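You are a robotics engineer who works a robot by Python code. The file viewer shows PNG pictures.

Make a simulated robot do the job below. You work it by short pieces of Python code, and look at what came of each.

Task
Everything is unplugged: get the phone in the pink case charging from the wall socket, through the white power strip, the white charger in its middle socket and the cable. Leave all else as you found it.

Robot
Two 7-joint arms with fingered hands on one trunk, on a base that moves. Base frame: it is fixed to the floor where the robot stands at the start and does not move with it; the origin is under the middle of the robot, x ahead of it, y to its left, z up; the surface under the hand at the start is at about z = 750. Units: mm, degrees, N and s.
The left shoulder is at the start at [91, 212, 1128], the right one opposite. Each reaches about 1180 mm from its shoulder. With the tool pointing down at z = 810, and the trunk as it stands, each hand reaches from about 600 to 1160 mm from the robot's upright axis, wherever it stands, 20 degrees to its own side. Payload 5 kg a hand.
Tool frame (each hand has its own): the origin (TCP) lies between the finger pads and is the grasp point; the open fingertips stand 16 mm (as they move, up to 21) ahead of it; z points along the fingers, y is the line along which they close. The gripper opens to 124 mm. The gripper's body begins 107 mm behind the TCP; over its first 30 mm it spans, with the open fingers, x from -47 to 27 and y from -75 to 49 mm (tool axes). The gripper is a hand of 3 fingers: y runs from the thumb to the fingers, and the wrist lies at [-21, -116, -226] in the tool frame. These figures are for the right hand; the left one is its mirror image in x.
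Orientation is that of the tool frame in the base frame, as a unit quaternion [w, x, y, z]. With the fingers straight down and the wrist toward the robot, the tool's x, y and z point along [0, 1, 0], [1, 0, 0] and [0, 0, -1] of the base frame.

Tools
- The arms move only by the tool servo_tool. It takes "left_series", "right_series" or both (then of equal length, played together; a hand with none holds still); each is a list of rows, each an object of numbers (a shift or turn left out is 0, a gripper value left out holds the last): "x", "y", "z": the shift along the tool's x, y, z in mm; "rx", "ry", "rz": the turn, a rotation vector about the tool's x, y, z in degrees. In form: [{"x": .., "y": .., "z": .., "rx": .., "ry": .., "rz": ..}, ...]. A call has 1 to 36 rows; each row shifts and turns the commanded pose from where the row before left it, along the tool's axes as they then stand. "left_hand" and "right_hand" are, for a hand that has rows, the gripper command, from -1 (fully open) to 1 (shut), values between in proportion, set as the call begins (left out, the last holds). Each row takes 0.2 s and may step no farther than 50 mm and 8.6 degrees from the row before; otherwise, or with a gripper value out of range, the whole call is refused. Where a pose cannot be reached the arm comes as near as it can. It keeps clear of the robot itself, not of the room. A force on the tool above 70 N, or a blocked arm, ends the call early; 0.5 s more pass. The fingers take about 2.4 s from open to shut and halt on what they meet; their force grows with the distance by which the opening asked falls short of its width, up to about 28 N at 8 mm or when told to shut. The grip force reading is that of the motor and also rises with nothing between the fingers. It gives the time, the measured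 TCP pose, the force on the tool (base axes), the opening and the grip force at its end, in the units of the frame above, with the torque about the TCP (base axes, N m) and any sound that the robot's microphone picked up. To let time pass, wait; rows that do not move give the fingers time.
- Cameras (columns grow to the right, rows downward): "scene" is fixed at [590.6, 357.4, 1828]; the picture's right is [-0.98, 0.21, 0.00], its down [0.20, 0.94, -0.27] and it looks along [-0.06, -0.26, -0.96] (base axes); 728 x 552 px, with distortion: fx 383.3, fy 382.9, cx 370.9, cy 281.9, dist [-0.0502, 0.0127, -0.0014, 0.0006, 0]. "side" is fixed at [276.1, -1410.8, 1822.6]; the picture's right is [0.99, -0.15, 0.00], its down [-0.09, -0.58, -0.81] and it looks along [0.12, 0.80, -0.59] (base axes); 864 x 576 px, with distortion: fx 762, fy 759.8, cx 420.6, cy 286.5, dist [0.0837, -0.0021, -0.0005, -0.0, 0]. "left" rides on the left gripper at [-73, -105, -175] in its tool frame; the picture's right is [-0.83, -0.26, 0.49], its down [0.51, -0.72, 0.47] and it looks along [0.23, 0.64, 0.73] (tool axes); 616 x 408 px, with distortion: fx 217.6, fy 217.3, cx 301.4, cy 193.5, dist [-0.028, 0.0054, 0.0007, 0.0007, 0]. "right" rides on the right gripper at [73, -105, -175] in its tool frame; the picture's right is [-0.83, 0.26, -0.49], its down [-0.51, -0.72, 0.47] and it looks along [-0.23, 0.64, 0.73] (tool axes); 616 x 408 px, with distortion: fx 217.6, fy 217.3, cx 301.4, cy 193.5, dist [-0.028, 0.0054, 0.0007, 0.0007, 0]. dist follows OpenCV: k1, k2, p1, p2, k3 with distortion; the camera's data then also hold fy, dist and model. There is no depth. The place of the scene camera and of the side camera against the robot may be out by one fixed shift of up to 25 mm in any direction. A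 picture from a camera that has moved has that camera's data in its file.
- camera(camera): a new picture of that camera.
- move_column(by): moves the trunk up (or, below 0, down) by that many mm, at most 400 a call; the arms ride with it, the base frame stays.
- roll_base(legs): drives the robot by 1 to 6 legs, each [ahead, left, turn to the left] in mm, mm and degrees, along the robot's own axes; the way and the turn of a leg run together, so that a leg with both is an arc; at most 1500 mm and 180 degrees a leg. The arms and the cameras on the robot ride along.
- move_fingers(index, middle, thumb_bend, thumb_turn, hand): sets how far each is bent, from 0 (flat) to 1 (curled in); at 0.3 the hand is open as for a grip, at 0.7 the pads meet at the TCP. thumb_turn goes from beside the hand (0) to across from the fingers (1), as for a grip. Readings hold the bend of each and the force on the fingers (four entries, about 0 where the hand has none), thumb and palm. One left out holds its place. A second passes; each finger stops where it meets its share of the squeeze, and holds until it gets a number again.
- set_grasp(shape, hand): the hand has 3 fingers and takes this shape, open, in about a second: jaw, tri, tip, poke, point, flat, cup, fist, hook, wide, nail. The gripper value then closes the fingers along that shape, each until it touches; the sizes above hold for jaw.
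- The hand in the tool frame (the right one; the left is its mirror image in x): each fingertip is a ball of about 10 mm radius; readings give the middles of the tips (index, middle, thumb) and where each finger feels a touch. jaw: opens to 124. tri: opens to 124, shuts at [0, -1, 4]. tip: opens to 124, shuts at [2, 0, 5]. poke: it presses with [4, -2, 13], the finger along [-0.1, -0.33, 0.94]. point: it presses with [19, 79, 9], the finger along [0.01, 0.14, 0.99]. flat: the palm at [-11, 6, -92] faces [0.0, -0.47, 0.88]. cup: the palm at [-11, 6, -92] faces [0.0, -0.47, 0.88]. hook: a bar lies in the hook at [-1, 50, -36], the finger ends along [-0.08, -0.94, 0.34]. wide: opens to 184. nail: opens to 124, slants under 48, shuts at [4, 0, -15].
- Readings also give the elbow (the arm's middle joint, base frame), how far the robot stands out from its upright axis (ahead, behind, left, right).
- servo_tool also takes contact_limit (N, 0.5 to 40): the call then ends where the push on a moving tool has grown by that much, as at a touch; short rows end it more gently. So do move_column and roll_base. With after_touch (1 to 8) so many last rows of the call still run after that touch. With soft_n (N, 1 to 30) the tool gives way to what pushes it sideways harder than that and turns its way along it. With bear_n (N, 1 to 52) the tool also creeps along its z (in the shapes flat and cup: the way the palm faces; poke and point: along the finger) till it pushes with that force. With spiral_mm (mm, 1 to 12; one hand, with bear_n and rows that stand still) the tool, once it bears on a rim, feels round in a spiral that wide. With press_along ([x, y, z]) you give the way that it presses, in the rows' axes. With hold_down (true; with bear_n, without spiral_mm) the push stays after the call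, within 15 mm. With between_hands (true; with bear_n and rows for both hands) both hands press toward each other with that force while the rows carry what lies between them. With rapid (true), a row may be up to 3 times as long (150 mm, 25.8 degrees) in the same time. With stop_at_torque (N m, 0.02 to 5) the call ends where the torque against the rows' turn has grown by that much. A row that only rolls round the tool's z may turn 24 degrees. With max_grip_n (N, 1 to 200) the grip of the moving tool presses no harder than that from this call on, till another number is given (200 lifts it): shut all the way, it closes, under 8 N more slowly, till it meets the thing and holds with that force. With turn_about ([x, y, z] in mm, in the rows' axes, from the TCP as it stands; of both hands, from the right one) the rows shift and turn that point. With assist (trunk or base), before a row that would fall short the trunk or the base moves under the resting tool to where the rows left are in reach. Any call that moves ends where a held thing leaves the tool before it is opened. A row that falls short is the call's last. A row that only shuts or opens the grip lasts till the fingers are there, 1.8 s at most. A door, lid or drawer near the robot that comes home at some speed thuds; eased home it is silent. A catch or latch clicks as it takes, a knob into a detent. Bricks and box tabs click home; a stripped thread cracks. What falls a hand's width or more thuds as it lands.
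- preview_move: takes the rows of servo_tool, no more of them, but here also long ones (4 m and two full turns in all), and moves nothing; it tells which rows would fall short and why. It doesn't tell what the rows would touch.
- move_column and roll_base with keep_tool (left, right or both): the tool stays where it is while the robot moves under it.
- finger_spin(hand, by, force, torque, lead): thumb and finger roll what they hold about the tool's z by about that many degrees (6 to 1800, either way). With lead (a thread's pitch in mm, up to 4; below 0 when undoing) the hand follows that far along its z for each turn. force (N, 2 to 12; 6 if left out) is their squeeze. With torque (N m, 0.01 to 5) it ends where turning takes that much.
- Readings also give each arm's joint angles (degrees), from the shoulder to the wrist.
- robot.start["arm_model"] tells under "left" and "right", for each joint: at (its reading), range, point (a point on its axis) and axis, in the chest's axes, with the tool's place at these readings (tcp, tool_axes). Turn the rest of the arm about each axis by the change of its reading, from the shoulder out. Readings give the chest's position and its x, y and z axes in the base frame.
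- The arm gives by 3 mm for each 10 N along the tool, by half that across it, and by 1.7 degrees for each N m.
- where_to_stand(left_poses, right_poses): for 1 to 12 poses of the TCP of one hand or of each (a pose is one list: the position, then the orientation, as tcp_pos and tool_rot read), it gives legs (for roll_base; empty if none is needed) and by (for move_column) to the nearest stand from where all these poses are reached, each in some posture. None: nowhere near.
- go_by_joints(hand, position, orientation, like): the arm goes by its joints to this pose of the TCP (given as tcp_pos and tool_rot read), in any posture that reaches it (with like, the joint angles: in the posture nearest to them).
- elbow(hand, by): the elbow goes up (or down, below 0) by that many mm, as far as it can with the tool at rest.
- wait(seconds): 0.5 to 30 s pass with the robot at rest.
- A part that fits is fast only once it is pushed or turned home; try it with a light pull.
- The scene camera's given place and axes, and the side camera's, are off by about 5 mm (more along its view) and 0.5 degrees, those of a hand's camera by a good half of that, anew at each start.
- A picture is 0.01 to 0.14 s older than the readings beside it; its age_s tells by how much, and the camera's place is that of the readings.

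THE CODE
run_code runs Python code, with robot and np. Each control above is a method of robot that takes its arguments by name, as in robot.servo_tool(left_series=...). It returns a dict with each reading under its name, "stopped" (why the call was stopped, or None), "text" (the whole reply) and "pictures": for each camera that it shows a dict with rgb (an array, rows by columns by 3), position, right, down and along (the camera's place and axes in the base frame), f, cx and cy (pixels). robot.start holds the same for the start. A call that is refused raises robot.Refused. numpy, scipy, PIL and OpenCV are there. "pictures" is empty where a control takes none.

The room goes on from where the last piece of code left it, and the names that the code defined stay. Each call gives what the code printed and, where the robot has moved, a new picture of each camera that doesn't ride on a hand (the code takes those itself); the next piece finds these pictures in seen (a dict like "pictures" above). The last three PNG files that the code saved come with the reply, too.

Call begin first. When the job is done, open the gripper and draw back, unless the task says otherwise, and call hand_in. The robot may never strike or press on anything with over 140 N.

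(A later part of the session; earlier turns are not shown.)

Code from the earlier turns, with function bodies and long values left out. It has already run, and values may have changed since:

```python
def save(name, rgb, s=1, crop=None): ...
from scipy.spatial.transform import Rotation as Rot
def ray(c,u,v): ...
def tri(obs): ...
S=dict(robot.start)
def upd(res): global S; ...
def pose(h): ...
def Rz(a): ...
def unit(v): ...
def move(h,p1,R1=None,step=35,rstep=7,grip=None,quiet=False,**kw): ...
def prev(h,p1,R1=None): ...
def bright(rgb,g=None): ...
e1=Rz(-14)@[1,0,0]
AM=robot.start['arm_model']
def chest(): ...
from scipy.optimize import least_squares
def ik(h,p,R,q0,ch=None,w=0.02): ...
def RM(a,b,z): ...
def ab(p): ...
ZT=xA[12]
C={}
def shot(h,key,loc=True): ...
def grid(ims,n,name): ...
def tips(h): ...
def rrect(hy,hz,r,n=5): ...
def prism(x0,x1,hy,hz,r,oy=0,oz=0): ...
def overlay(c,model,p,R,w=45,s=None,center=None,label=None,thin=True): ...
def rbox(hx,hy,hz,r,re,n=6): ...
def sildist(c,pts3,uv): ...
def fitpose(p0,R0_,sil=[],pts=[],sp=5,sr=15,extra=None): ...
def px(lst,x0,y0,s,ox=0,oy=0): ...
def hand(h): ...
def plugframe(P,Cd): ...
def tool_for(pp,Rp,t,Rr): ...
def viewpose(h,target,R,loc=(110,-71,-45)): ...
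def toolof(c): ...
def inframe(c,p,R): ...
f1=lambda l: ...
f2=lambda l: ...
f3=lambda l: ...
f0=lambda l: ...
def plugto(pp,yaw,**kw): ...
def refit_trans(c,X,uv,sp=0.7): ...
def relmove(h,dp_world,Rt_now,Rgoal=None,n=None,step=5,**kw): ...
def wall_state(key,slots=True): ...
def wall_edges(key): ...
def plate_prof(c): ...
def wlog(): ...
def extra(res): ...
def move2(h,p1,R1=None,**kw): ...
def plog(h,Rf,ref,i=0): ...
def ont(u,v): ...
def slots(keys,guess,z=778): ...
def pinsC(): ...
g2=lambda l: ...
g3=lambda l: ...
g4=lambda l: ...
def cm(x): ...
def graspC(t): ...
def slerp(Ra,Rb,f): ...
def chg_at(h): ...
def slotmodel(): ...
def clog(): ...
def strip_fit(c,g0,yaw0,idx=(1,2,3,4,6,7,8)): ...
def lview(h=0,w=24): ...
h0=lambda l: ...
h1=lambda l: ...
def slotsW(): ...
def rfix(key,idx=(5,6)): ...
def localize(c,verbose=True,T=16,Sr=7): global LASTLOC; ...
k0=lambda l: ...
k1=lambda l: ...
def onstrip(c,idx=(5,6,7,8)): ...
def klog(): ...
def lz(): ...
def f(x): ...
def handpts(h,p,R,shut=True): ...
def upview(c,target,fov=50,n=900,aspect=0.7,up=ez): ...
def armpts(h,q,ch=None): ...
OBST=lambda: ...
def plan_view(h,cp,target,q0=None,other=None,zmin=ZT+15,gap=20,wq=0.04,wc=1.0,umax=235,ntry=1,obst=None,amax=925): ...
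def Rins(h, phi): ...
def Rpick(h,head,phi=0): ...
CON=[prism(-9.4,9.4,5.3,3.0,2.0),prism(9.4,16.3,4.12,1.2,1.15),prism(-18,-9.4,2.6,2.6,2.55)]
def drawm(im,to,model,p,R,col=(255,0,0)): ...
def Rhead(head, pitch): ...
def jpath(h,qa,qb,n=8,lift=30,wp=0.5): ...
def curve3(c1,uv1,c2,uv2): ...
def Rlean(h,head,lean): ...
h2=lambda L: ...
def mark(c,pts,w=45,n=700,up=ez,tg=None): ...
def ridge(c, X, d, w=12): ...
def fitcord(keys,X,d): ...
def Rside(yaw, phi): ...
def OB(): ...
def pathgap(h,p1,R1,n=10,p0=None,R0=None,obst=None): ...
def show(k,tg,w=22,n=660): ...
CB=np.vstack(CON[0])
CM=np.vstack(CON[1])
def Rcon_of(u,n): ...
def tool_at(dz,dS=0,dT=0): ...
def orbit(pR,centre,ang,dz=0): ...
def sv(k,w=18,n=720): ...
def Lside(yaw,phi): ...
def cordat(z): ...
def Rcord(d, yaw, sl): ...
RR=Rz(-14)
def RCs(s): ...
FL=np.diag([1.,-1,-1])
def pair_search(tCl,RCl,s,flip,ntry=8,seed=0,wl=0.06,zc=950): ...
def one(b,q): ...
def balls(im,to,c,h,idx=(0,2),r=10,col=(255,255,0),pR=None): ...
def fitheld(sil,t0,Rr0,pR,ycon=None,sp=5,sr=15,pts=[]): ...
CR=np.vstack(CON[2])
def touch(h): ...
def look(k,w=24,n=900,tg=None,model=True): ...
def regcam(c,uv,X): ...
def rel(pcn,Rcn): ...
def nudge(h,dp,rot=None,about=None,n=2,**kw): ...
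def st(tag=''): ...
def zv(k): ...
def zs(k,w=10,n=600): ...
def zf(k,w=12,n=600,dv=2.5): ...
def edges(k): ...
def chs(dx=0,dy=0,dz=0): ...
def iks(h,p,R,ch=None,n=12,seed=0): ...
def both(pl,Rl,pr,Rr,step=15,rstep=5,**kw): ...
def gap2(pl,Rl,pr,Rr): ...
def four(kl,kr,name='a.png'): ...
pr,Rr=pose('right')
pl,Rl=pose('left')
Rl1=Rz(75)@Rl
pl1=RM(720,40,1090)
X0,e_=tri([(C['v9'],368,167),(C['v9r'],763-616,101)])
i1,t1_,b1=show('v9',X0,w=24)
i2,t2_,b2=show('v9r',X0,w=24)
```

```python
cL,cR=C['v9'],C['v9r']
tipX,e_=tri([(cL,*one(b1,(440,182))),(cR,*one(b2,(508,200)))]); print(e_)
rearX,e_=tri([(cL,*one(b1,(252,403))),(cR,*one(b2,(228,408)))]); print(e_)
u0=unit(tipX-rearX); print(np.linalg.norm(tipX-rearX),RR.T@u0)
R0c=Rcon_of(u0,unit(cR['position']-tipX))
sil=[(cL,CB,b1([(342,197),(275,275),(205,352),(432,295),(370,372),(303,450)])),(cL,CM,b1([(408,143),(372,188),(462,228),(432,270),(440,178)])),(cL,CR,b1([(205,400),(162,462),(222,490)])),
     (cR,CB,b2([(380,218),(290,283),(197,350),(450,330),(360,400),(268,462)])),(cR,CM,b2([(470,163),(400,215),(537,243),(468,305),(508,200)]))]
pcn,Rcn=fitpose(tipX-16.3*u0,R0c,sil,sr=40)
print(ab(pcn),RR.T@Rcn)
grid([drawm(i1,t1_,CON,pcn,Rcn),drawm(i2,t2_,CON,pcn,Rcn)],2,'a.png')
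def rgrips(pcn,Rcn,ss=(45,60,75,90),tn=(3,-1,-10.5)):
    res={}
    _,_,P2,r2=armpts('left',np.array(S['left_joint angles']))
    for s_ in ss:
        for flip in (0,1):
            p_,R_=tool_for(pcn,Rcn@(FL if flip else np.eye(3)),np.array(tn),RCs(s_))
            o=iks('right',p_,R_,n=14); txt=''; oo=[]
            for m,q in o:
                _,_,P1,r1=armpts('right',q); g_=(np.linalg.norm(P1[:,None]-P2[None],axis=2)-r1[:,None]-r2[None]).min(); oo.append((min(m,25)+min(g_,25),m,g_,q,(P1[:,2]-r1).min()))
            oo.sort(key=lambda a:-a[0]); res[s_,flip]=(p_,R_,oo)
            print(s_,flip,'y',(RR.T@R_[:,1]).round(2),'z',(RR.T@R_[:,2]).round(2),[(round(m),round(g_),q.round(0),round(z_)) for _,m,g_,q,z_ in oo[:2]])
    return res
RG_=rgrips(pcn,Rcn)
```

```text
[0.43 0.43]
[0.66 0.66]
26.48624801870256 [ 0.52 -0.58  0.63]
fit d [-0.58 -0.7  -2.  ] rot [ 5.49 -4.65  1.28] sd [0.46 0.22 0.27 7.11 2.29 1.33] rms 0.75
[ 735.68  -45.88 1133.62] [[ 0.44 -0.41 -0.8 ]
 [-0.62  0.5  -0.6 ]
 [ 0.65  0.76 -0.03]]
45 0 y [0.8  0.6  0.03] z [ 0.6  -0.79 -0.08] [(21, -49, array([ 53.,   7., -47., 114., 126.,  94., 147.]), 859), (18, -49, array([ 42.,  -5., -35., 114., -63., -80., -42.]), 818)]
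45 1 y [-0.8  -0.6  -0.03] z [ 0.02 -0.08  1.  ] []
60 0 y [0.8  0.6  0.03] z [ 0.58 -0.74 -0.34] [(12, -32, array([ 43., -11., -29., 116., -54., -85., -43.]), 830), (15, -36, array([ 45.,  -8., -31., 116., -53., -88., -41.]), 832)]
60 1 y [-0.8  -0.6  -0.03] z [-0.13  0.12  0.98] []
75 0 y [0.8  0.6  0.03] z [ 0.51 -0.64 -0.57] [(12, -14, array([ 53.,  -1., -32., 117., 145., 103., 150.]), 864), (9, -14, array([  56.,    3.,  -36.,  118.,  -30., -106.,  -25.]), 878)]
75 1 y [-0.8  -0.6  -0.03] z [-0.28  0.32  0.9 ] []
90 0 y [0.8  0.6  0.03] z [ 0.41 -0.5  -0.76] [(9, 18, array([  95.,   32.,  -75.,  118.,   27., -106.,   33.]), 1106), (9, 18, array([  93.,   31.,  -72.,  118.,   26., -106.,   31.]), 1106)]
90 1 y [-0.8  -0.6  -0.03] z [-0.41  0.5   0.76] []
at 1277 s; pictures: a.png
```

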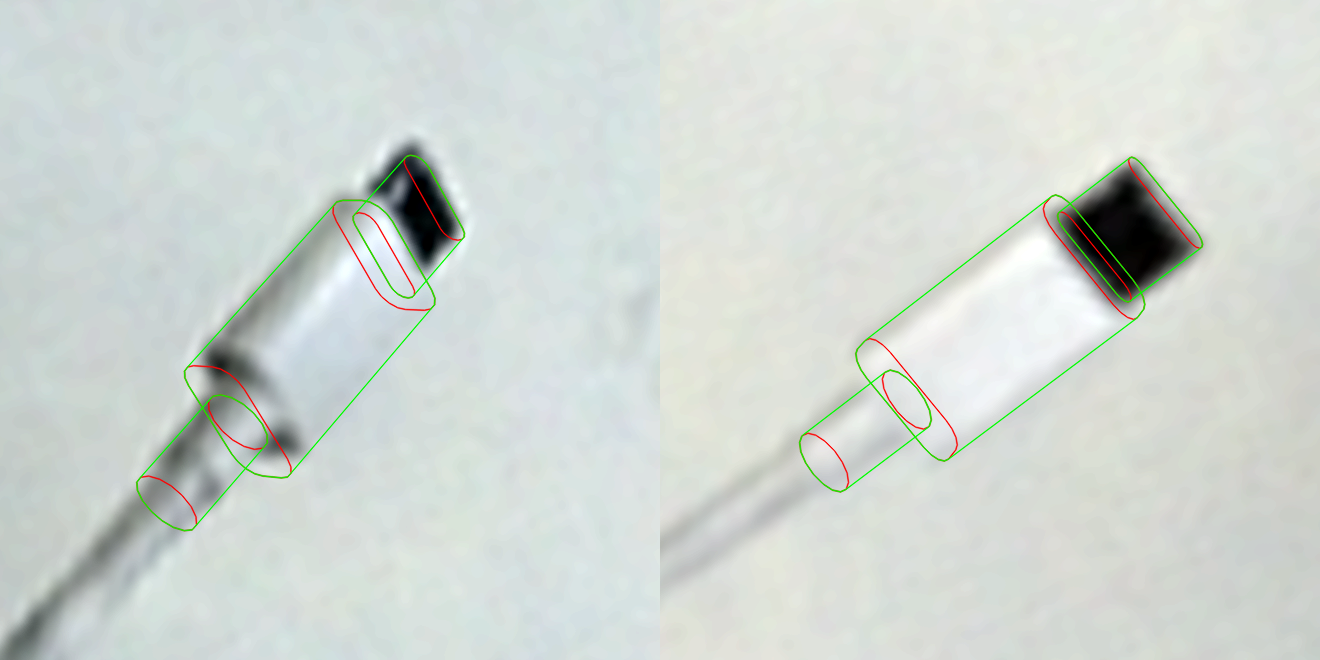

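```python
def minrot(a,b_):
    v=np.cross(a,b_); s=np.linalg.norm(v)
    return np.eye(3) if s<1e-9 else Rot.from_rotvec(v/s*np.arctan2(s,a@b_)).as_matrix()
def pair2(pcn,Rcn,s,flip,tn=np.array([3,-1,-10.5]),ntry=10,seed=0,wl=0.08,wroll=0.15,pc0=None,tl=np.array([-1,0.15,0.])):
    ch=chest(); lo=np.r_[np.array(AM['left']['range'])[:,0],np.array(AM['right']['range'])[:,0]]; hi=np.r_[np.array(AM['left']['range'])[:,1],np.array(AM['right']['range'])[:,1]]
    q0=np.r_[S['left_joint angles'],S['right_joint angles']]; RCr=RCs(s); pl0,Rl0=pose('left'); tl=unit(tl); pc0=pl0 if pc0 is None else pc0
    def ev(q):
        pl,Rl,P1,r1=armpts('left',q[:7],ch); pr,Rr,P2,r2=armpts('right',q[7:],ch)
        M=minrot(Rl0@tl,Rl@tl); pc=pl+M@(pcn-pl0); Rc_=M@Rcn@(FL if flip else np.eye(3)); pt,Rt_=tool_for(pc,Rc_,tn,RCr)
        roll=np.degrees(Rot.from_matrix((M@Rl0).T@Rl).as_rotvec()@tl)
        D=np.linalg.norm(P1[:,None]-P2[None],axis=2)-r1[:,None]-r2[None]
        return pl,Rl,P1,r1,pr,Rr,P2,r2,pc,Rc_,pt,Rt_,D,roll
    def f(q):
        pl,Rl,P1,r1,pr,Rr,P2,r2,pc,Rc_,pt,Rt_,D,roll=ev(q); P=np.vstack([P1,P2]); r=np.r_[r1,r2]
        return np.r_[pr-pt,2*np.degrees(Rot.from_matrix(Rt_.T@Rr).as_rotvec()),np.maximum(0,20-D.min(1)),np.maximum(0,ZT+90-(P[:,2]-r)),np.maximum(0,P@e1+r-915),
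                     np.maximum(0,18-np.minimum(q-lo,hi-q)),wl*(q-q0)*np.r_[np.ones(7),0.5*np.ones(7)],0.04*(pl-pc0),wroll*roll]
    rng=np.random.default_rng(seed); out=[]
    for i in range(ntry):
        qs=np.clip(q0+(rng.normal(size=14)*np.tile([12,12,20,15,50,35,60],2) if i else 0),lo+1,hi-1)
        s_=least_squares(f,qs,bounds=(lo,hi),max_nfev=60); out.append((s_.cost,s_.x))
    out.sort(key=lambda a:a[0]); res=[]; last=-9
    for cost,q in out:
        if abs(cost-last)<2: continue
        last=cost
        pl,Rl,P1,r1,pr,Rr,P2,r2,pc,Rc_,pt,Rt_,D,roll=ev(q)
        print('s',s,'flip',flip,'cost %.0f gap %.0f roll %.0f'%(cost,D.min(),roll),'qL',q[:7].round(0),'qR',q[7:].round(0),'pl',ab(pl).round(0),'u',(RR.T@Rc_[:,0]).round(2),'rotL %.0f'%np.degrees(Rot.from_matrix(Rl0.T@Rl).magnitude()),'xL',(RR.T@Rl[:,0]).round(2),'zL',(RR.T@Rl[:,2]).round(2),'zR',(RR.T@Rr[:,2]).round(2))
        res.append((cost,q,pl,Rl,pr,Rr))
        if len(res)>=2: break
    return res
PS={}
for s_ in (45,65):
    for flip in (0,1): PS[s_,flip]=pair2(pcn,Rcn,s_,flip)
```

```text
s 45 flip 0 cost 177 gap 16 roll 98 qL [ 44.  41. -43. 118. -49.   8. -27.] qR [ 54.  40. -48. 106.   7.  -3.  46.] pl [ 702.   24. 1121.] u [ 0.92  0.14 -0.36] rotL 136 xL [-0.53 -0.29  0.79] zL [ 0.85 -0.16  0.51] zR [ 0.43  0.75 -0.5 ]
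s 45 flip 0 cost 400 gap 9 roll -88 qL [ 47.  19. -42. 103.  58. -75.  82.] qR [ 38.  55. -48. 128.  -9. -45. -38.] pl [ 638. -149.  880.] u [0.79 0.17 0.59] rotL 100 xL [-0.67  0.45 -0.59] zL [-0.24 -0.88 -0.4 ] zR [ 0.99 -0.08 -0.14]
s 45 flip 1 cost 44 gap 34 roll -10 qL [ 35.  27. -22. 125.  25. -31.  59.] qR [ 59.  17. -34.  75.   0.  97.  -4.] pl [ 699.   34. 1134.] u [ 0.28 -0.13  0.95] rotL 42 xL [ 0.26  0.61 -0.74] zL [ 0.62 -0.7  -0.36] zR [-0.03  0.56  0.83]
s 45 flip 1 cost 49 gap 34 roll -11 qL [ 34.  29. -24. 117.  54.  -8.  53.] qR [ 68.  32. -50.  88.  -3.  74.  -4.] pl [ 695.   35. 1147.] u [0.2  0.26 0.95] rotL 68 xL [ 0.4   0.19 -0.9 ] zL [ 0.51 -0.86  0.04] zR [0.02 0.86 0.51]
s 65 flip 0 cost 73 gap 17 roll 59 qL [ 36.  30. -34. 120. -36.  -0. -15.] qR [ 54.  44. -48. 120.   5. -40.  62.] pl [ 712.   26. 1124.] u [ 0.73 -0.5  -0.47] rotL 99 xL [-0.29  0.22  0.93] zL [0.95 0.11 0.28] zR [ 0.44  0.53 -0.73]
s 65 flip 0 cost 76 gap 17 roll 58 qL [ 38.  27. -32. 118. -25.   1. -21.] qR [ 54.  40. -40. 121.  15. -49.  46.] pl [ 733.   25. 1156.] u [ 0.72 -0.57 -0.4 ] rotL 94 xL [-0.3   0.34  0.89] zL [0.95 0.12 0.28] zR [ 0.47  0.42 -0.77]
s 65 flip 1 cost 42 gap 47 roll -7 qL [ 34.  28. -23. 124.  26. -27.  52.] qR [ 63.  25. -40.  77.  -6.  97.  -2.] pl [ 695.   32. 1129.] u [ 0.22 -0.24  0.95] rotL 38 xL [ 0.33  0.67 -0.66] zL [ 0.64 -0.67 -0.36] zR [-0.16  0.73  0.67]
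s 65 flip 1 cost 51 gap 49 roll 11 qL [ 42.  39. -38. 106.   8.  26.  61.] qR [ 45.  14. -18.  87. 147. -97. 154.] pl [ 689.   40. 1091.] u [-0.25 -0.49  0.83] rotL 52 xL [ 0.75  0.6  -0.28] zL [ 0.59 -0.8  -0.13] zR [-0.11  0.57  0.81]
at 1277 s; pictures: none, as the robot has not moved
```

```python
_,q_,pl1,Rl1,_,_=PS[65,0][1]; pl1=RM(720,40,1130)
pathgap('left',pl1,Rl1); prev('left',pl1,Rl1)
move2('left',pl1,Rl1,step=10,rstep=4); print(S['left_fingertips'])
upd(robot.wait(seconds=1.0))
shot('left','w1',loc=False); shot('right','w1r',loc=False)
four('w1','w1r')
```

```text
path gap 168 zmin 959 amax 742 rot 94
every row is in reach
left fingertips at the last pose, as now bent (base frame): [[712.0, -142.0, 1129.0], [638.0, -118.0, 1121.0], [714.0, -127.0, 1126.0]]
left t 1282.2 p [ 708.4 -134.3 1129.6] y [-0.22 -0.91  0.36] z [ 0.95 -0.13  0.27] F [0.8, -0.2, -0.3] w 0.0 g 10.3 J [32.5, 25.5, -28.1, 117.4, -40.0, 6.4, -7.9] el [179.3, 257.7, 892.8] stop None
   err [ 0.11  1.07 -0.4 ]
[[-3.8, 5.6, 5.0], [13.6, -2.9, -71.9], [-1.7, -9.7, 3.8]]
at 1283 s; pictures: scene, side, a.png
```

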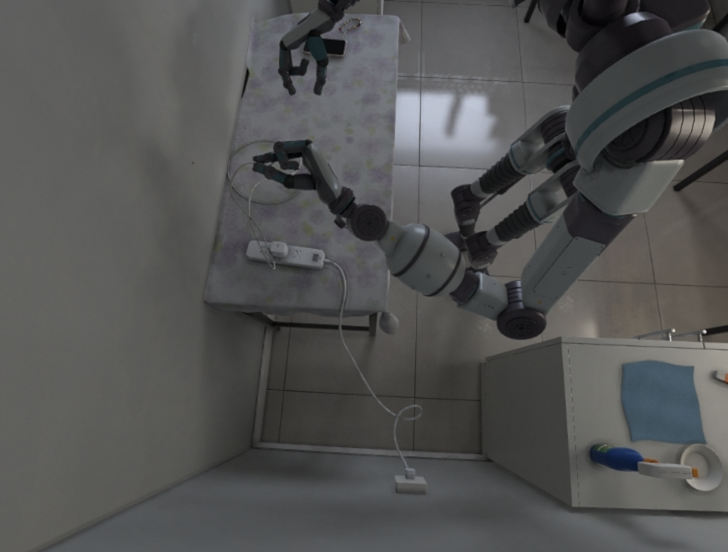

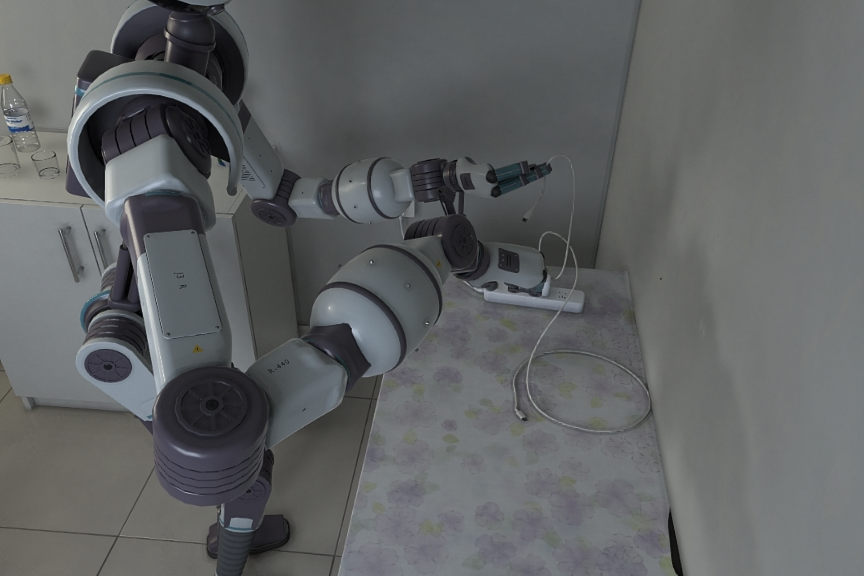

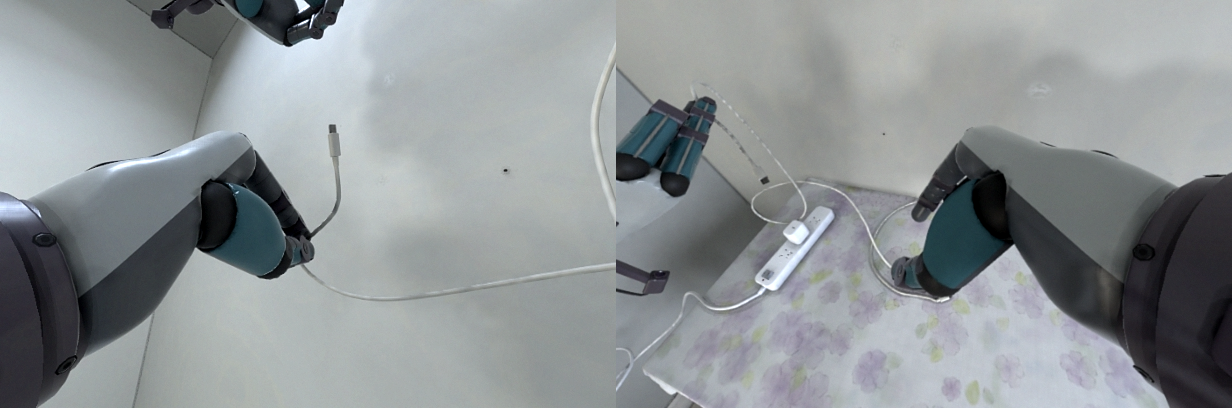

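```python
pr,Rr=pose('right'); move('right',RM(690,-150,1010),Rr)
shot('left','w2',loc=False); shot('right','w2r',loc=False)
X0,e_=tri([(C['w1'],335,144),(C['w1r'],760-616,173)]); print(ab(X0),e_)
i1,t1_,b1=show('w2',X0,w=24); i2,t2_,b2=show('w2r',X0,w=24)
grid([i1,i2],2,'a.png'); four('w2','w2r','b.png')
```

```text
right t 1284.3 p [ 633.8 -311.8 1009.9] y [ 0.97 -0.24 -0.  ] z [ 0.14  0.56 -0.82] F [0.6, 0.5, 0.0] w 42.4 g 0.0 J [49.7, 59.5, -39.2, 129.1, 40.2, -60.3, 84.4] el [205.7, -760.1, 1099.6] stop None
   err [ 0.58  0.67 -0.1 ] 0.19
[ 694.67  -23.64 1060.09] [0.11 0.11]
at 1284 s; pictures: scene, side, a.png, b.png
```

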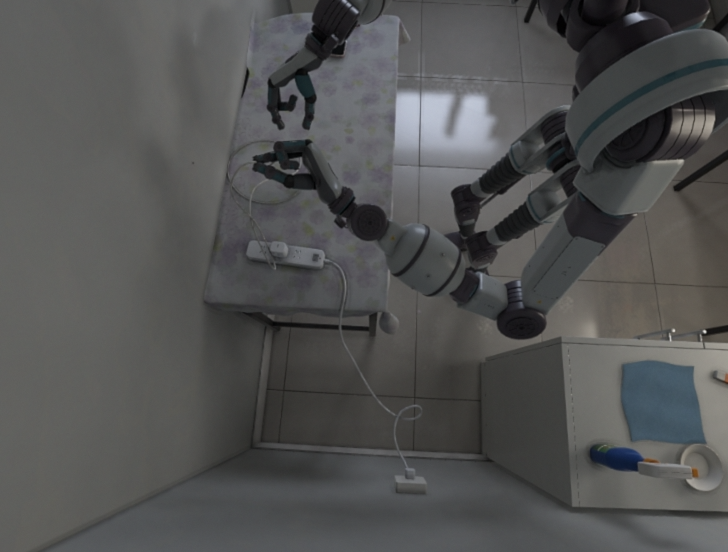

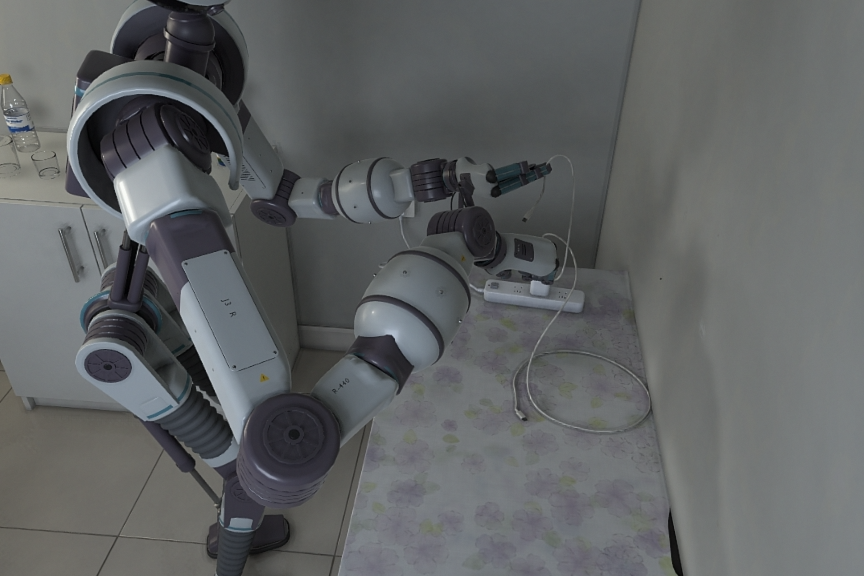

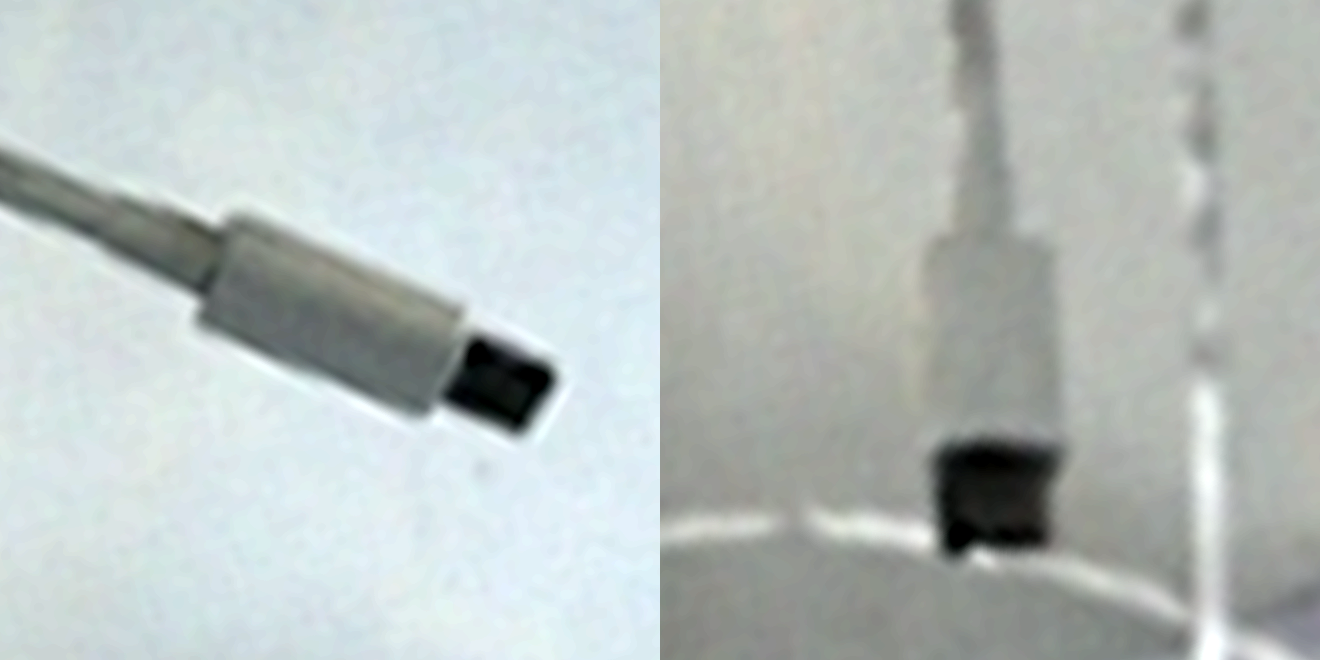

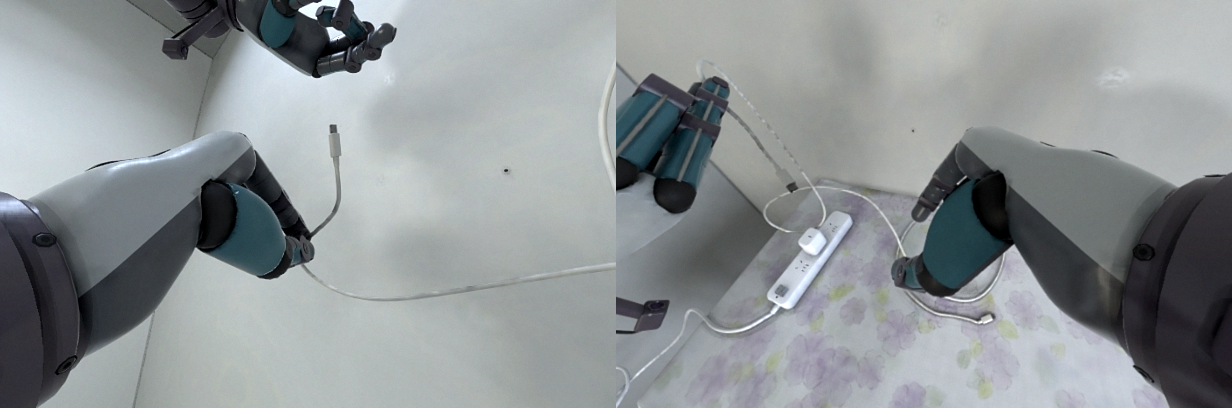

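```python
cL,cR=C['w2'],C['w2r']
tipX,e_=tri([(cL,*one(b1,(543,406))),(cR,*one(b2,(335,540)))]); print(e_)
rearX,e_=tri([(cL,*one(b1,(215,266))),(cR,*one(b2,(328,255)))]); print(e_)
u0=unit(tipX-rearX); print(np.linalg.norm(tipX-rearX),RR.T@u0)
R0c=Rcon_of(u0,-unit(cR['position']-tipX))
sil=[(cL,CB,b1([(238,213),(350,258),(465,308),(197,320),(310,370),(425,418)])),(cL,CM,b1([(475,333),(560,375),(440,400),(522,438),(543,406)])),(cL,CR,b1([(215,228),(125,195),(195,295),(105,252)])),
     (cR,CB,b2([(265,250),(268,350),(271,440),(395,250),(400,350),(403,440)])),(cR,CM,b2([(280,500),(282,545),(390,500),(390,540),(340,553)]))]
pcn,Rcn=fitpose(tipX-16.3*u0,R0c,sil,sr=40)
print(ab(pcn),RR.T@Rcn)
grid([drawm(i1,t1_,CON,pcn,Rcn),drawm(i2,t2_,CON,pcn,Rcn)],2,'a.png')
# n is the convex side here
PS={}
for s_ in (45,70):
    for flip in (0,1): PS[s_,flip]=pair2(pcn,Rcn,s_,flip,ntry=12,wroll=0.08)
```

```text
[1.07 1.07]
[1.26 1.26]
25.92510259814215 [-0.48 -0.81 -0.32]
fit d [-0.7  -0.58 -1.18] rot [-2.87 -2.59  1.95] sd [0.25 0.3  0.25 4.55 1.21 1.64] rms 1.4
[ 694.46  -24.37 1061.18] [[-0.5  -0.85  0.17]
 [-0.78  0.53  0.33]
 [-0.37  0.03 -0.93]]
s 45 flip 0 cost 125 gap 18 roll -121 qL [ 35.  32. -34. 113.  39.   4.  88.] qR [ 67.  34. -43.  92. 140. -90. 113.] pl [ 685.    7. 1111.] u [-0.88 -0.14  0.45] rotL 171 xL [ 0.28 -0.16 -0.95] zL [ 0.39 -0.88  0.26] zR [-0.61  0.59  0.54]
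s 45 flip 0 cost 131 gap 18 roll -122 qL [ 38.  27. -38. 101.  27.  26. 106.] qR [ 70.  31. -40.  95. 123. -92. 126.] pl [ 701.   14. 1112.] u [-0.95  0.02  0.3 ] rotL 180 xL [ 0.42 -0.41 -0.81] zL [ 0.25 -0.8   0.54] zR [-0.63  0.73  0.25]
s 45 flip 1 cost 18 gap 20 roll 14 qL [ 32.  32. -29. 119. -51.  16. -21.] qR [ 94.  26. -77.  73. 111. -97.  20.] pl [ 683.   34. 1127.] u [-0.24 -0.67 -0.71] rotL 30 xL [-0.51 -0.08  0.85] zL [ 0.86 -0.06  0.51] zR [-0.84 -0.25 -0.48]
s 45 flip 1 cost 64 gap 26 roll 30 qL [ 36.  28. -34. 106.  24.  33.  70.] qR [ 79.  40. -56. 102. -29.  63.  12.] pl [ 666.   15. 1154.] u [-0.07  0.66  0.75] rotL 140 xL [ 0.79  0.14 -0.59] zL [ 0.41 -0.84  0.35] zR [-0.03  1.    0.07]
s 70 flip 0 cost 87 gap 18 roll 91 qL [ 79.  41. -52. 103. -77.  69. -21.] qR [ 48.  -5. -41.  80. -97. -98. 154.] pl [ 729.   10. 1159.] u [ 0.43 -0.36 -0.83] rotL 109 xL [-0.88 -0.41  0.24] zL [ 0.42 -0.91 -0.04] zR [ 0.97 -0.17  0.18]
s 70 flip 0 cost 94 gap 19 roll -101 qL [ 38.  26. -27. 118.  10. -34.  93.] qR [ 48.  20. -19.  89. 137. -79. 124.] pl [ 751.   40. 1096.] u [-0.78 -0.34  0.53] rotL 150 xL [ 0.04  0.33 -0.94] zL [ 0.65 -0.73 -0.23] zR [-0.11  0.54  0.83]
s 70 flip 1 cost 11 gap 23 roll 1 qL [ 31.  31. -29. 120. -36.   7.  -4.] qR [ 84.  34. -66.  80. 121. -97.  68.] pl [ 692.   41. 1121.] u [-0.57 -0.76 -0.29] rotL 6 xL [-0.21  0.4   0.89] zL [0.98 0.04 0.21] zR [-0.96  0.29 -0.04]
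s 70 flip 1 cost 51 gap 25 roll 7 qL [ 37.  34. -30. 113.  -6.  22.  34.] qR [ 88.  42. -66.  97. -44.  94. -38.] pl [ 682.   25. 1132.] u [-0.8  -0.22  0.55] rotL 69 xL [0.52 0.8  0.29] zL [ 0.85 -0.53 -0.06] zR [-0.63  0.78  0.01]
at 1284 s; pictures: a.png
```

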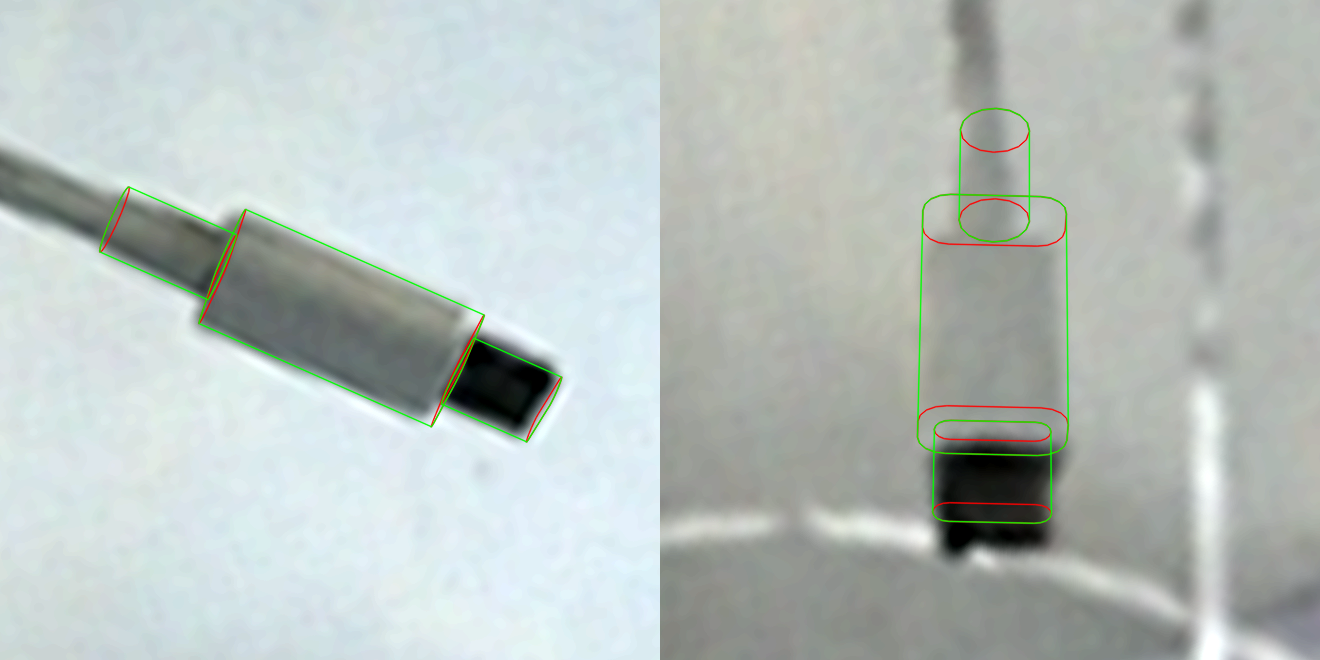

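```python
def Rxz(x,z):
    x=unit(RR@np.array(x,float)); z=RR@np.array(z,float); z=unit(z-(z@x)*x); return np.stack([x,np.cross(z,x),z],1)
for x,z in [((-0.5,-0.1,0.85),(0.86,0,0.5)),((-0.5,-0.1,0.85),(0.7,-0.5,0.3)),((-0.55,0,0.83),(0.5,-0.8,0.3)),((-0.7,0,0.7),(0.5,-0.7,0.5))]:
    R_=Rxz(x,z); p_=RM(690,60,1110); q,e=ik('left',p_,R_,S['left_joint angles']); P_,r_=armpts('left',q)[2:]
    print(x,z,q.round(0),round(e),'zmin',(P_[:,2]-r_).min().round(),'amax',(P_@e1+r_).max().round(),'cam',ab(P_[10]).round())
```

```text
(-0.5, -0.1, 0.85) (0.86, 0, 0.5) [ 29.  30. -25. 117. -50.  16. -24.] 0 zmin 834.0 amax 712.0 cam [571. 172. 968.]
(-0.5, -0.1, 0.85) (0.7, -0.5, 0.3) [ 47.  42. -33. 106. -45.  49. -16.] 0 zmin 932.0 amax 712.0 cam [ 643.  251. 1019.]
(-0.55, 0, 0.83) (0.5, -0.8, 0.3) [ 58.  38. -37.  92. -43.  75. -20.] 0 zmin 958.0 amax 735.0 cam [ 715.  263. 1039.]
(-0.7, 0, 0.7) (0.5, -0.7, 0.5) [ 51.  36. -32.  95. -42.  68. -33.] 0 zmin 922.0 amax 726.0 cam [ 706.  258. 1023.]
at 1284 s; pictures: none, as the robot has not moved
```

```python
R_=Rxz((-0.6,-0.05,0.8),(0.6,-0.65,0.4)); p_=RM(680,70,1110); pathgap('left',p_,R_)
move2('left',p_,R_,step=10,rstep=4); print(S['left_fingertips'])
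upd(robot.wait(seconds=1.5))
shot('left','w3',loc=False); shot('right','w3r',loc=False)
four('w3','w3r')
```

```text
path gap 148 zmin 954 amax 741 rot 59
left t 1288.4 p [ 678.9  -96.1 1109.8] y [-0.68 -0.59 -0.43] z [ 0.43 -0.8   0.42] F [-0.4, 0.1, 0.2] w 0.0 g 10.3 J [47.6, 38.8, -29.3, 100.0, -45.3, 63.2, -21.9] el [259.2, 348.5, 991.5] stop None
   err [ 2.16  0.49 -0.2 ]
[[-3.8, 5.6, 5.0], [13.6, -2.9, -71.9], [-1.2, -9.4, 4.8]]
at 1290 s; pictures: scene, side, a.png
```

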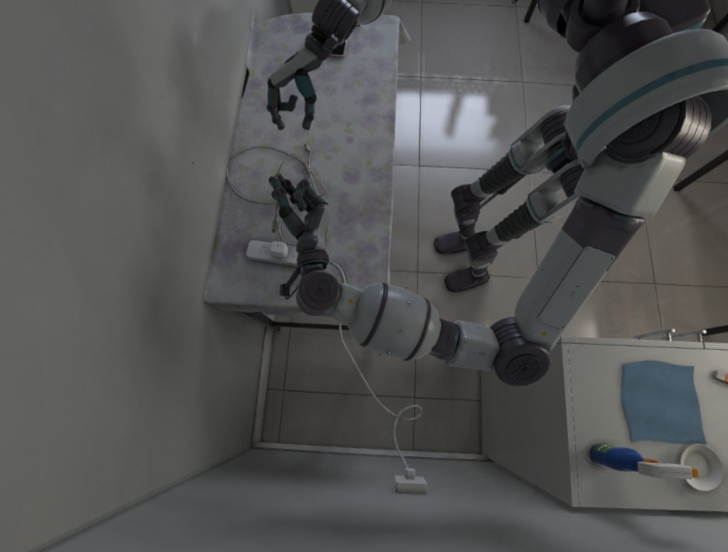

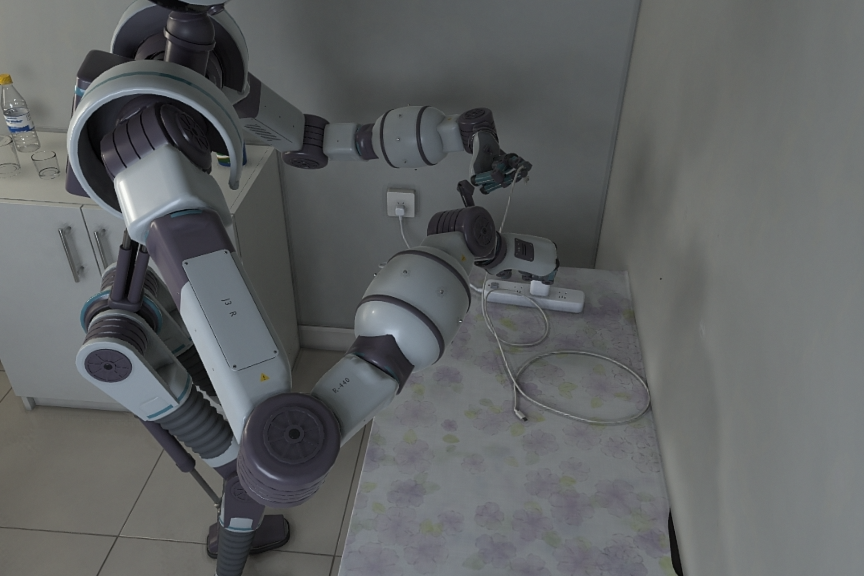

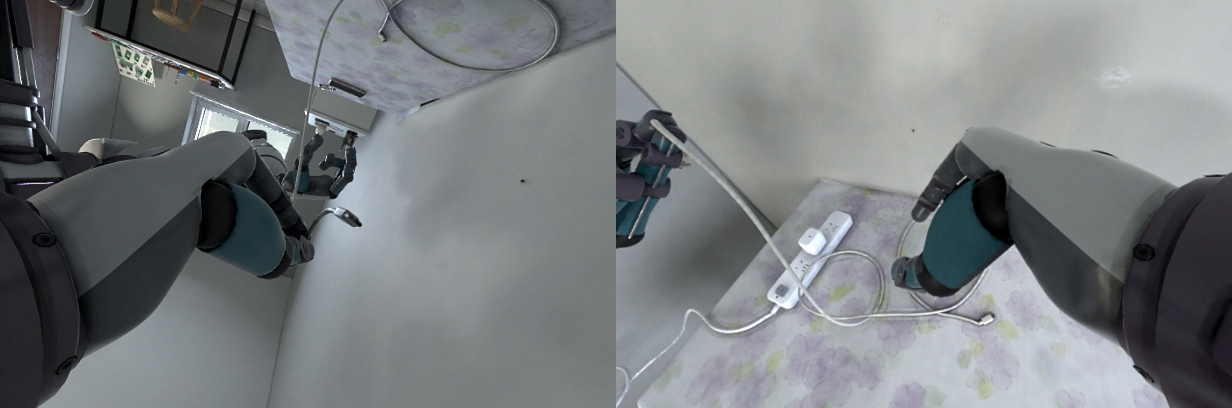

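```python
cs=seen['scene']; print({k:v for k,v in cs.items() if k!='rgb'})
pl,Rl=pose('left')
o_,d_=ray(C['w3'],345,214)
for t in (130,150,170,190,210): X_=o_+t*d_; print(t,ab(X_).round(),np.linalg.norm(X_-pl).round())
save('a.png',bright(C['w3']['rgb']),4,crop=(240,150,420,290)); save('b.png',bright(cs['rgb']),5,crop=(220,130,380,290))
save('c.png',bright(C['w3r']['rgb']),3,crop=(0,90,420,380))
```

```text
{'position': array([ 590.6,  357.4, 1828. ]), 'right': array([-0.98,  0.21,  0.  ]), 'down': array([ 0.2 ,  0.94, -0.27]), 'along': array([-0.06, -0.26, -0.96]), 'f': 383.3, 'cx': 370.9, 'cy': 281.9, 'fy': 382.9, 'dist': array([-0.05,  0.01, -0.  ,  0.  ,  0.  ]), 'model': 'radial', 'age_s': 0.039}
130 [ 697.  142. 1050.] 94.0
150 [ 701.  123. 1055.] 78.0
170 [ 705.  104. 1059.] 65.0
190 [ 709.   84. 1064.] 55.0
210 [ 713.   65. 1068.] 52.0
at 1290 s; pictures: a.png, b.png, c.png
```

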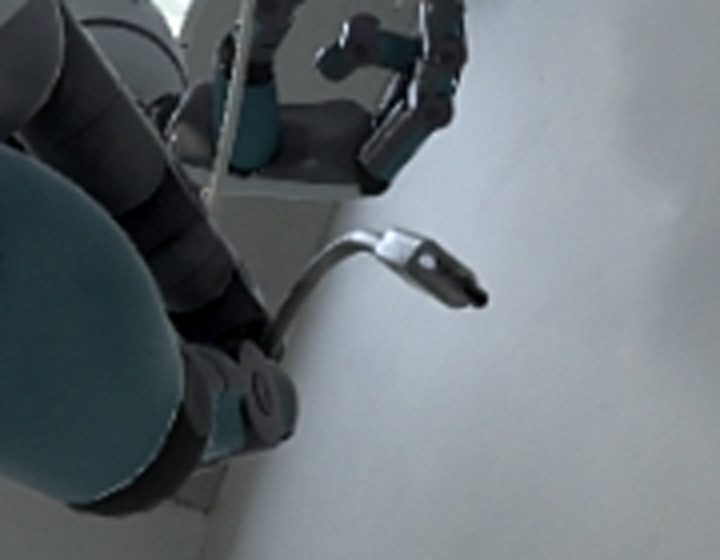

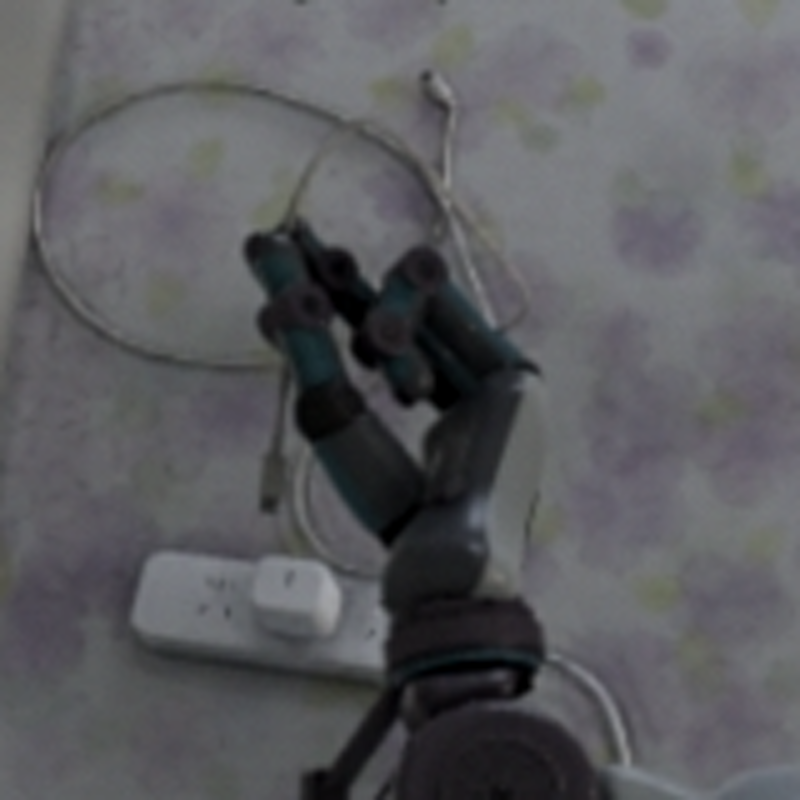

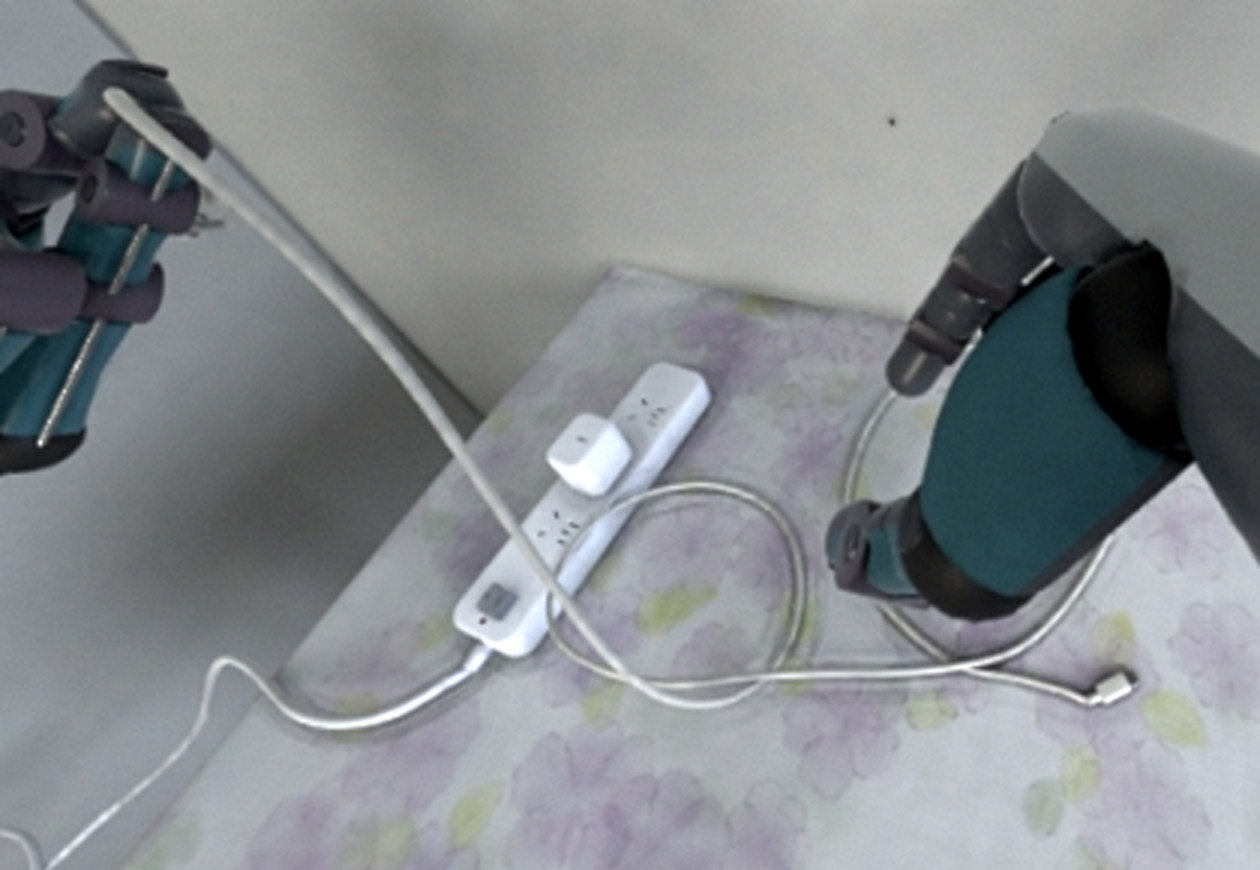

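```python
pr,Rr=pose('right'); move('right',RM(740,-240,1010),Rr)
R_=Rxz((-0.6,-0.05,0.8),(0.5,-0.8,0.3)); p_=RM(765,-10,1090); pathgap('left',p_,R_); q,e=ik('left',p_,R_,S['left_joint angles']); print(q,e)
move2('left',p_,R_,step=8,rstep=4); print(S['left_fingertips'])
upd(robot.wait(seconds=1.5))
shot('left','w4',loc=False); shot('right','w4r',loc=False)
four('w4','w4r')
```

```text
right t 1290.9 p [ 662.1 -412.  1010.1] y [ 0.97 -0.24 -0.01] z [ 0.13  0.56 -0.82] F [-0.2, 0.4, 0.1] w 42.4 g 0.0 J [48.2, 69.0, -36.9, 121.6, 52.5, -48.3, 74.7] el [165.6, -797.6, 1160.6] stop None
   err [ 2.14 -0.11  0.1 ] 0.23
path gap 190 zmin 1004 amax 809 rot 12
[ 62.42  27.46 -39.38  83.18 -51.82  73.2  -21.72] 0.0038034675268946677
left t 1295.1 p [ 740.4 -195.5 1089.4] y [-0.75 -0.41 -0.51] z [ 0.28 -0.91  0.31] F [-0.4, -0.2, 0.9] w 0.0 g 10.1 J [62.6, 27.7, -40.0, 83.2, -51.7, 73.0, -21.8] el [367.2, 266.4, 1018.6] stop None
   err [ 0.54 -0.73 -0.6 ]
[[-3.8, 5.6, 5.0], [13.6, -2.9, -71.9], [-1.2, -9.4, 4.8]]
at 1297 s; pictures: scene, side, a.png
```

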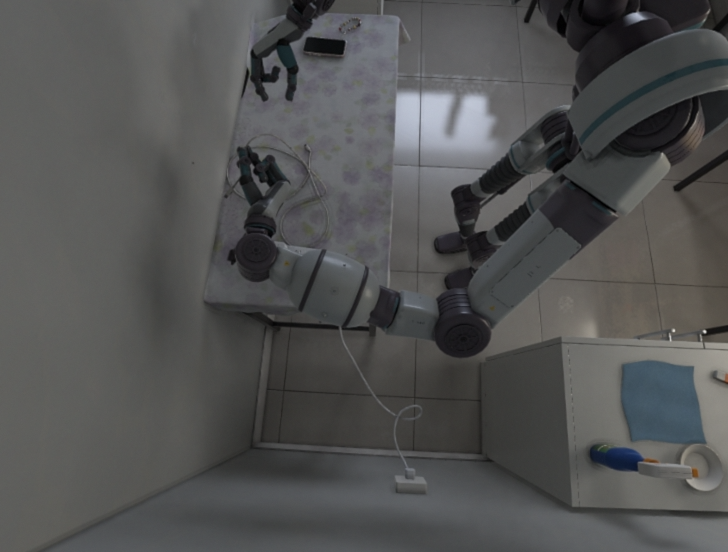

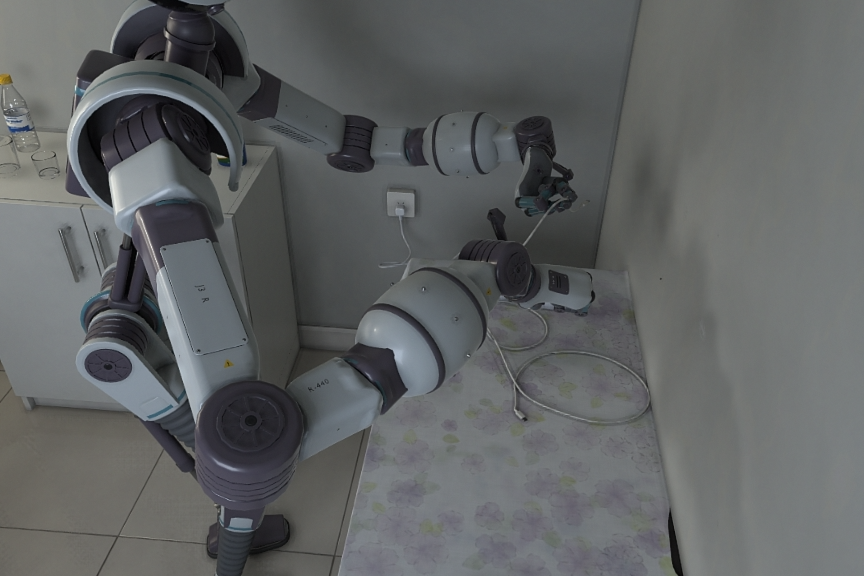

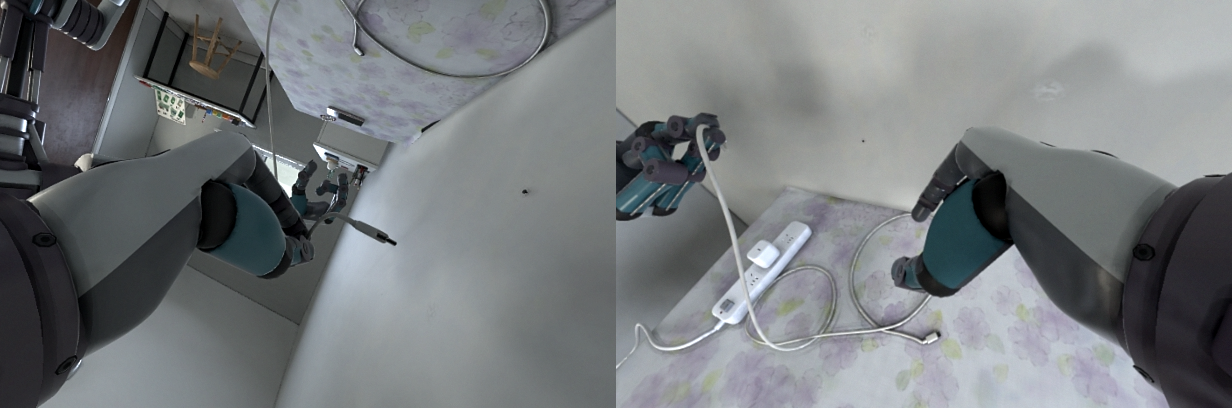

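```python
pl,Rl=pose('left')
p_,R_,q_=plan_view('right',RM(700,-230,1180),pl+RM(-20,-40,-20),ntry=1)
pathgap('right',p_,R_); move2('right',p_,R_)
shot('right','w5r',loc=False)
tgm=pl+RM(-20,-40,-50)
i1,t1_,b1=upview(C['w4r'],tgm,110,n=800,aspect=1.0); i2,t2_,b2=upview(C['w5r'],tgm,110,n=800,aspect=1.0)
grid([i1,i2],2,'a.png')
```

```text
right cost 0 camerr [-0. -0.  0.] tcp [ 795. -166.  999.] q [ 54.  56. -39. 113.  52. -51.  77.] gap 138 zmin 977 el [ 404. -668. 1095.] uv [121. 235.]
path gap 138 zmin 977 amax 857 rot 9
right t 1298.3 p [ 729.2 -353.6  999.8] y [ 0.96 -0.28 -0.07] z [ 0.15  0.67 -0.73] F [-0.4, 0.2, -0.1] w 42.4 g 0.0 J [53.0, 56.4, -38.8, 112.8, 51.2, -50.4, 77.3] el [225.9, -746.5, 1097.2] stop None
   err [-2.06 -0.48  0.34]
at 1298 s; pictures: scene, side, a.png
```

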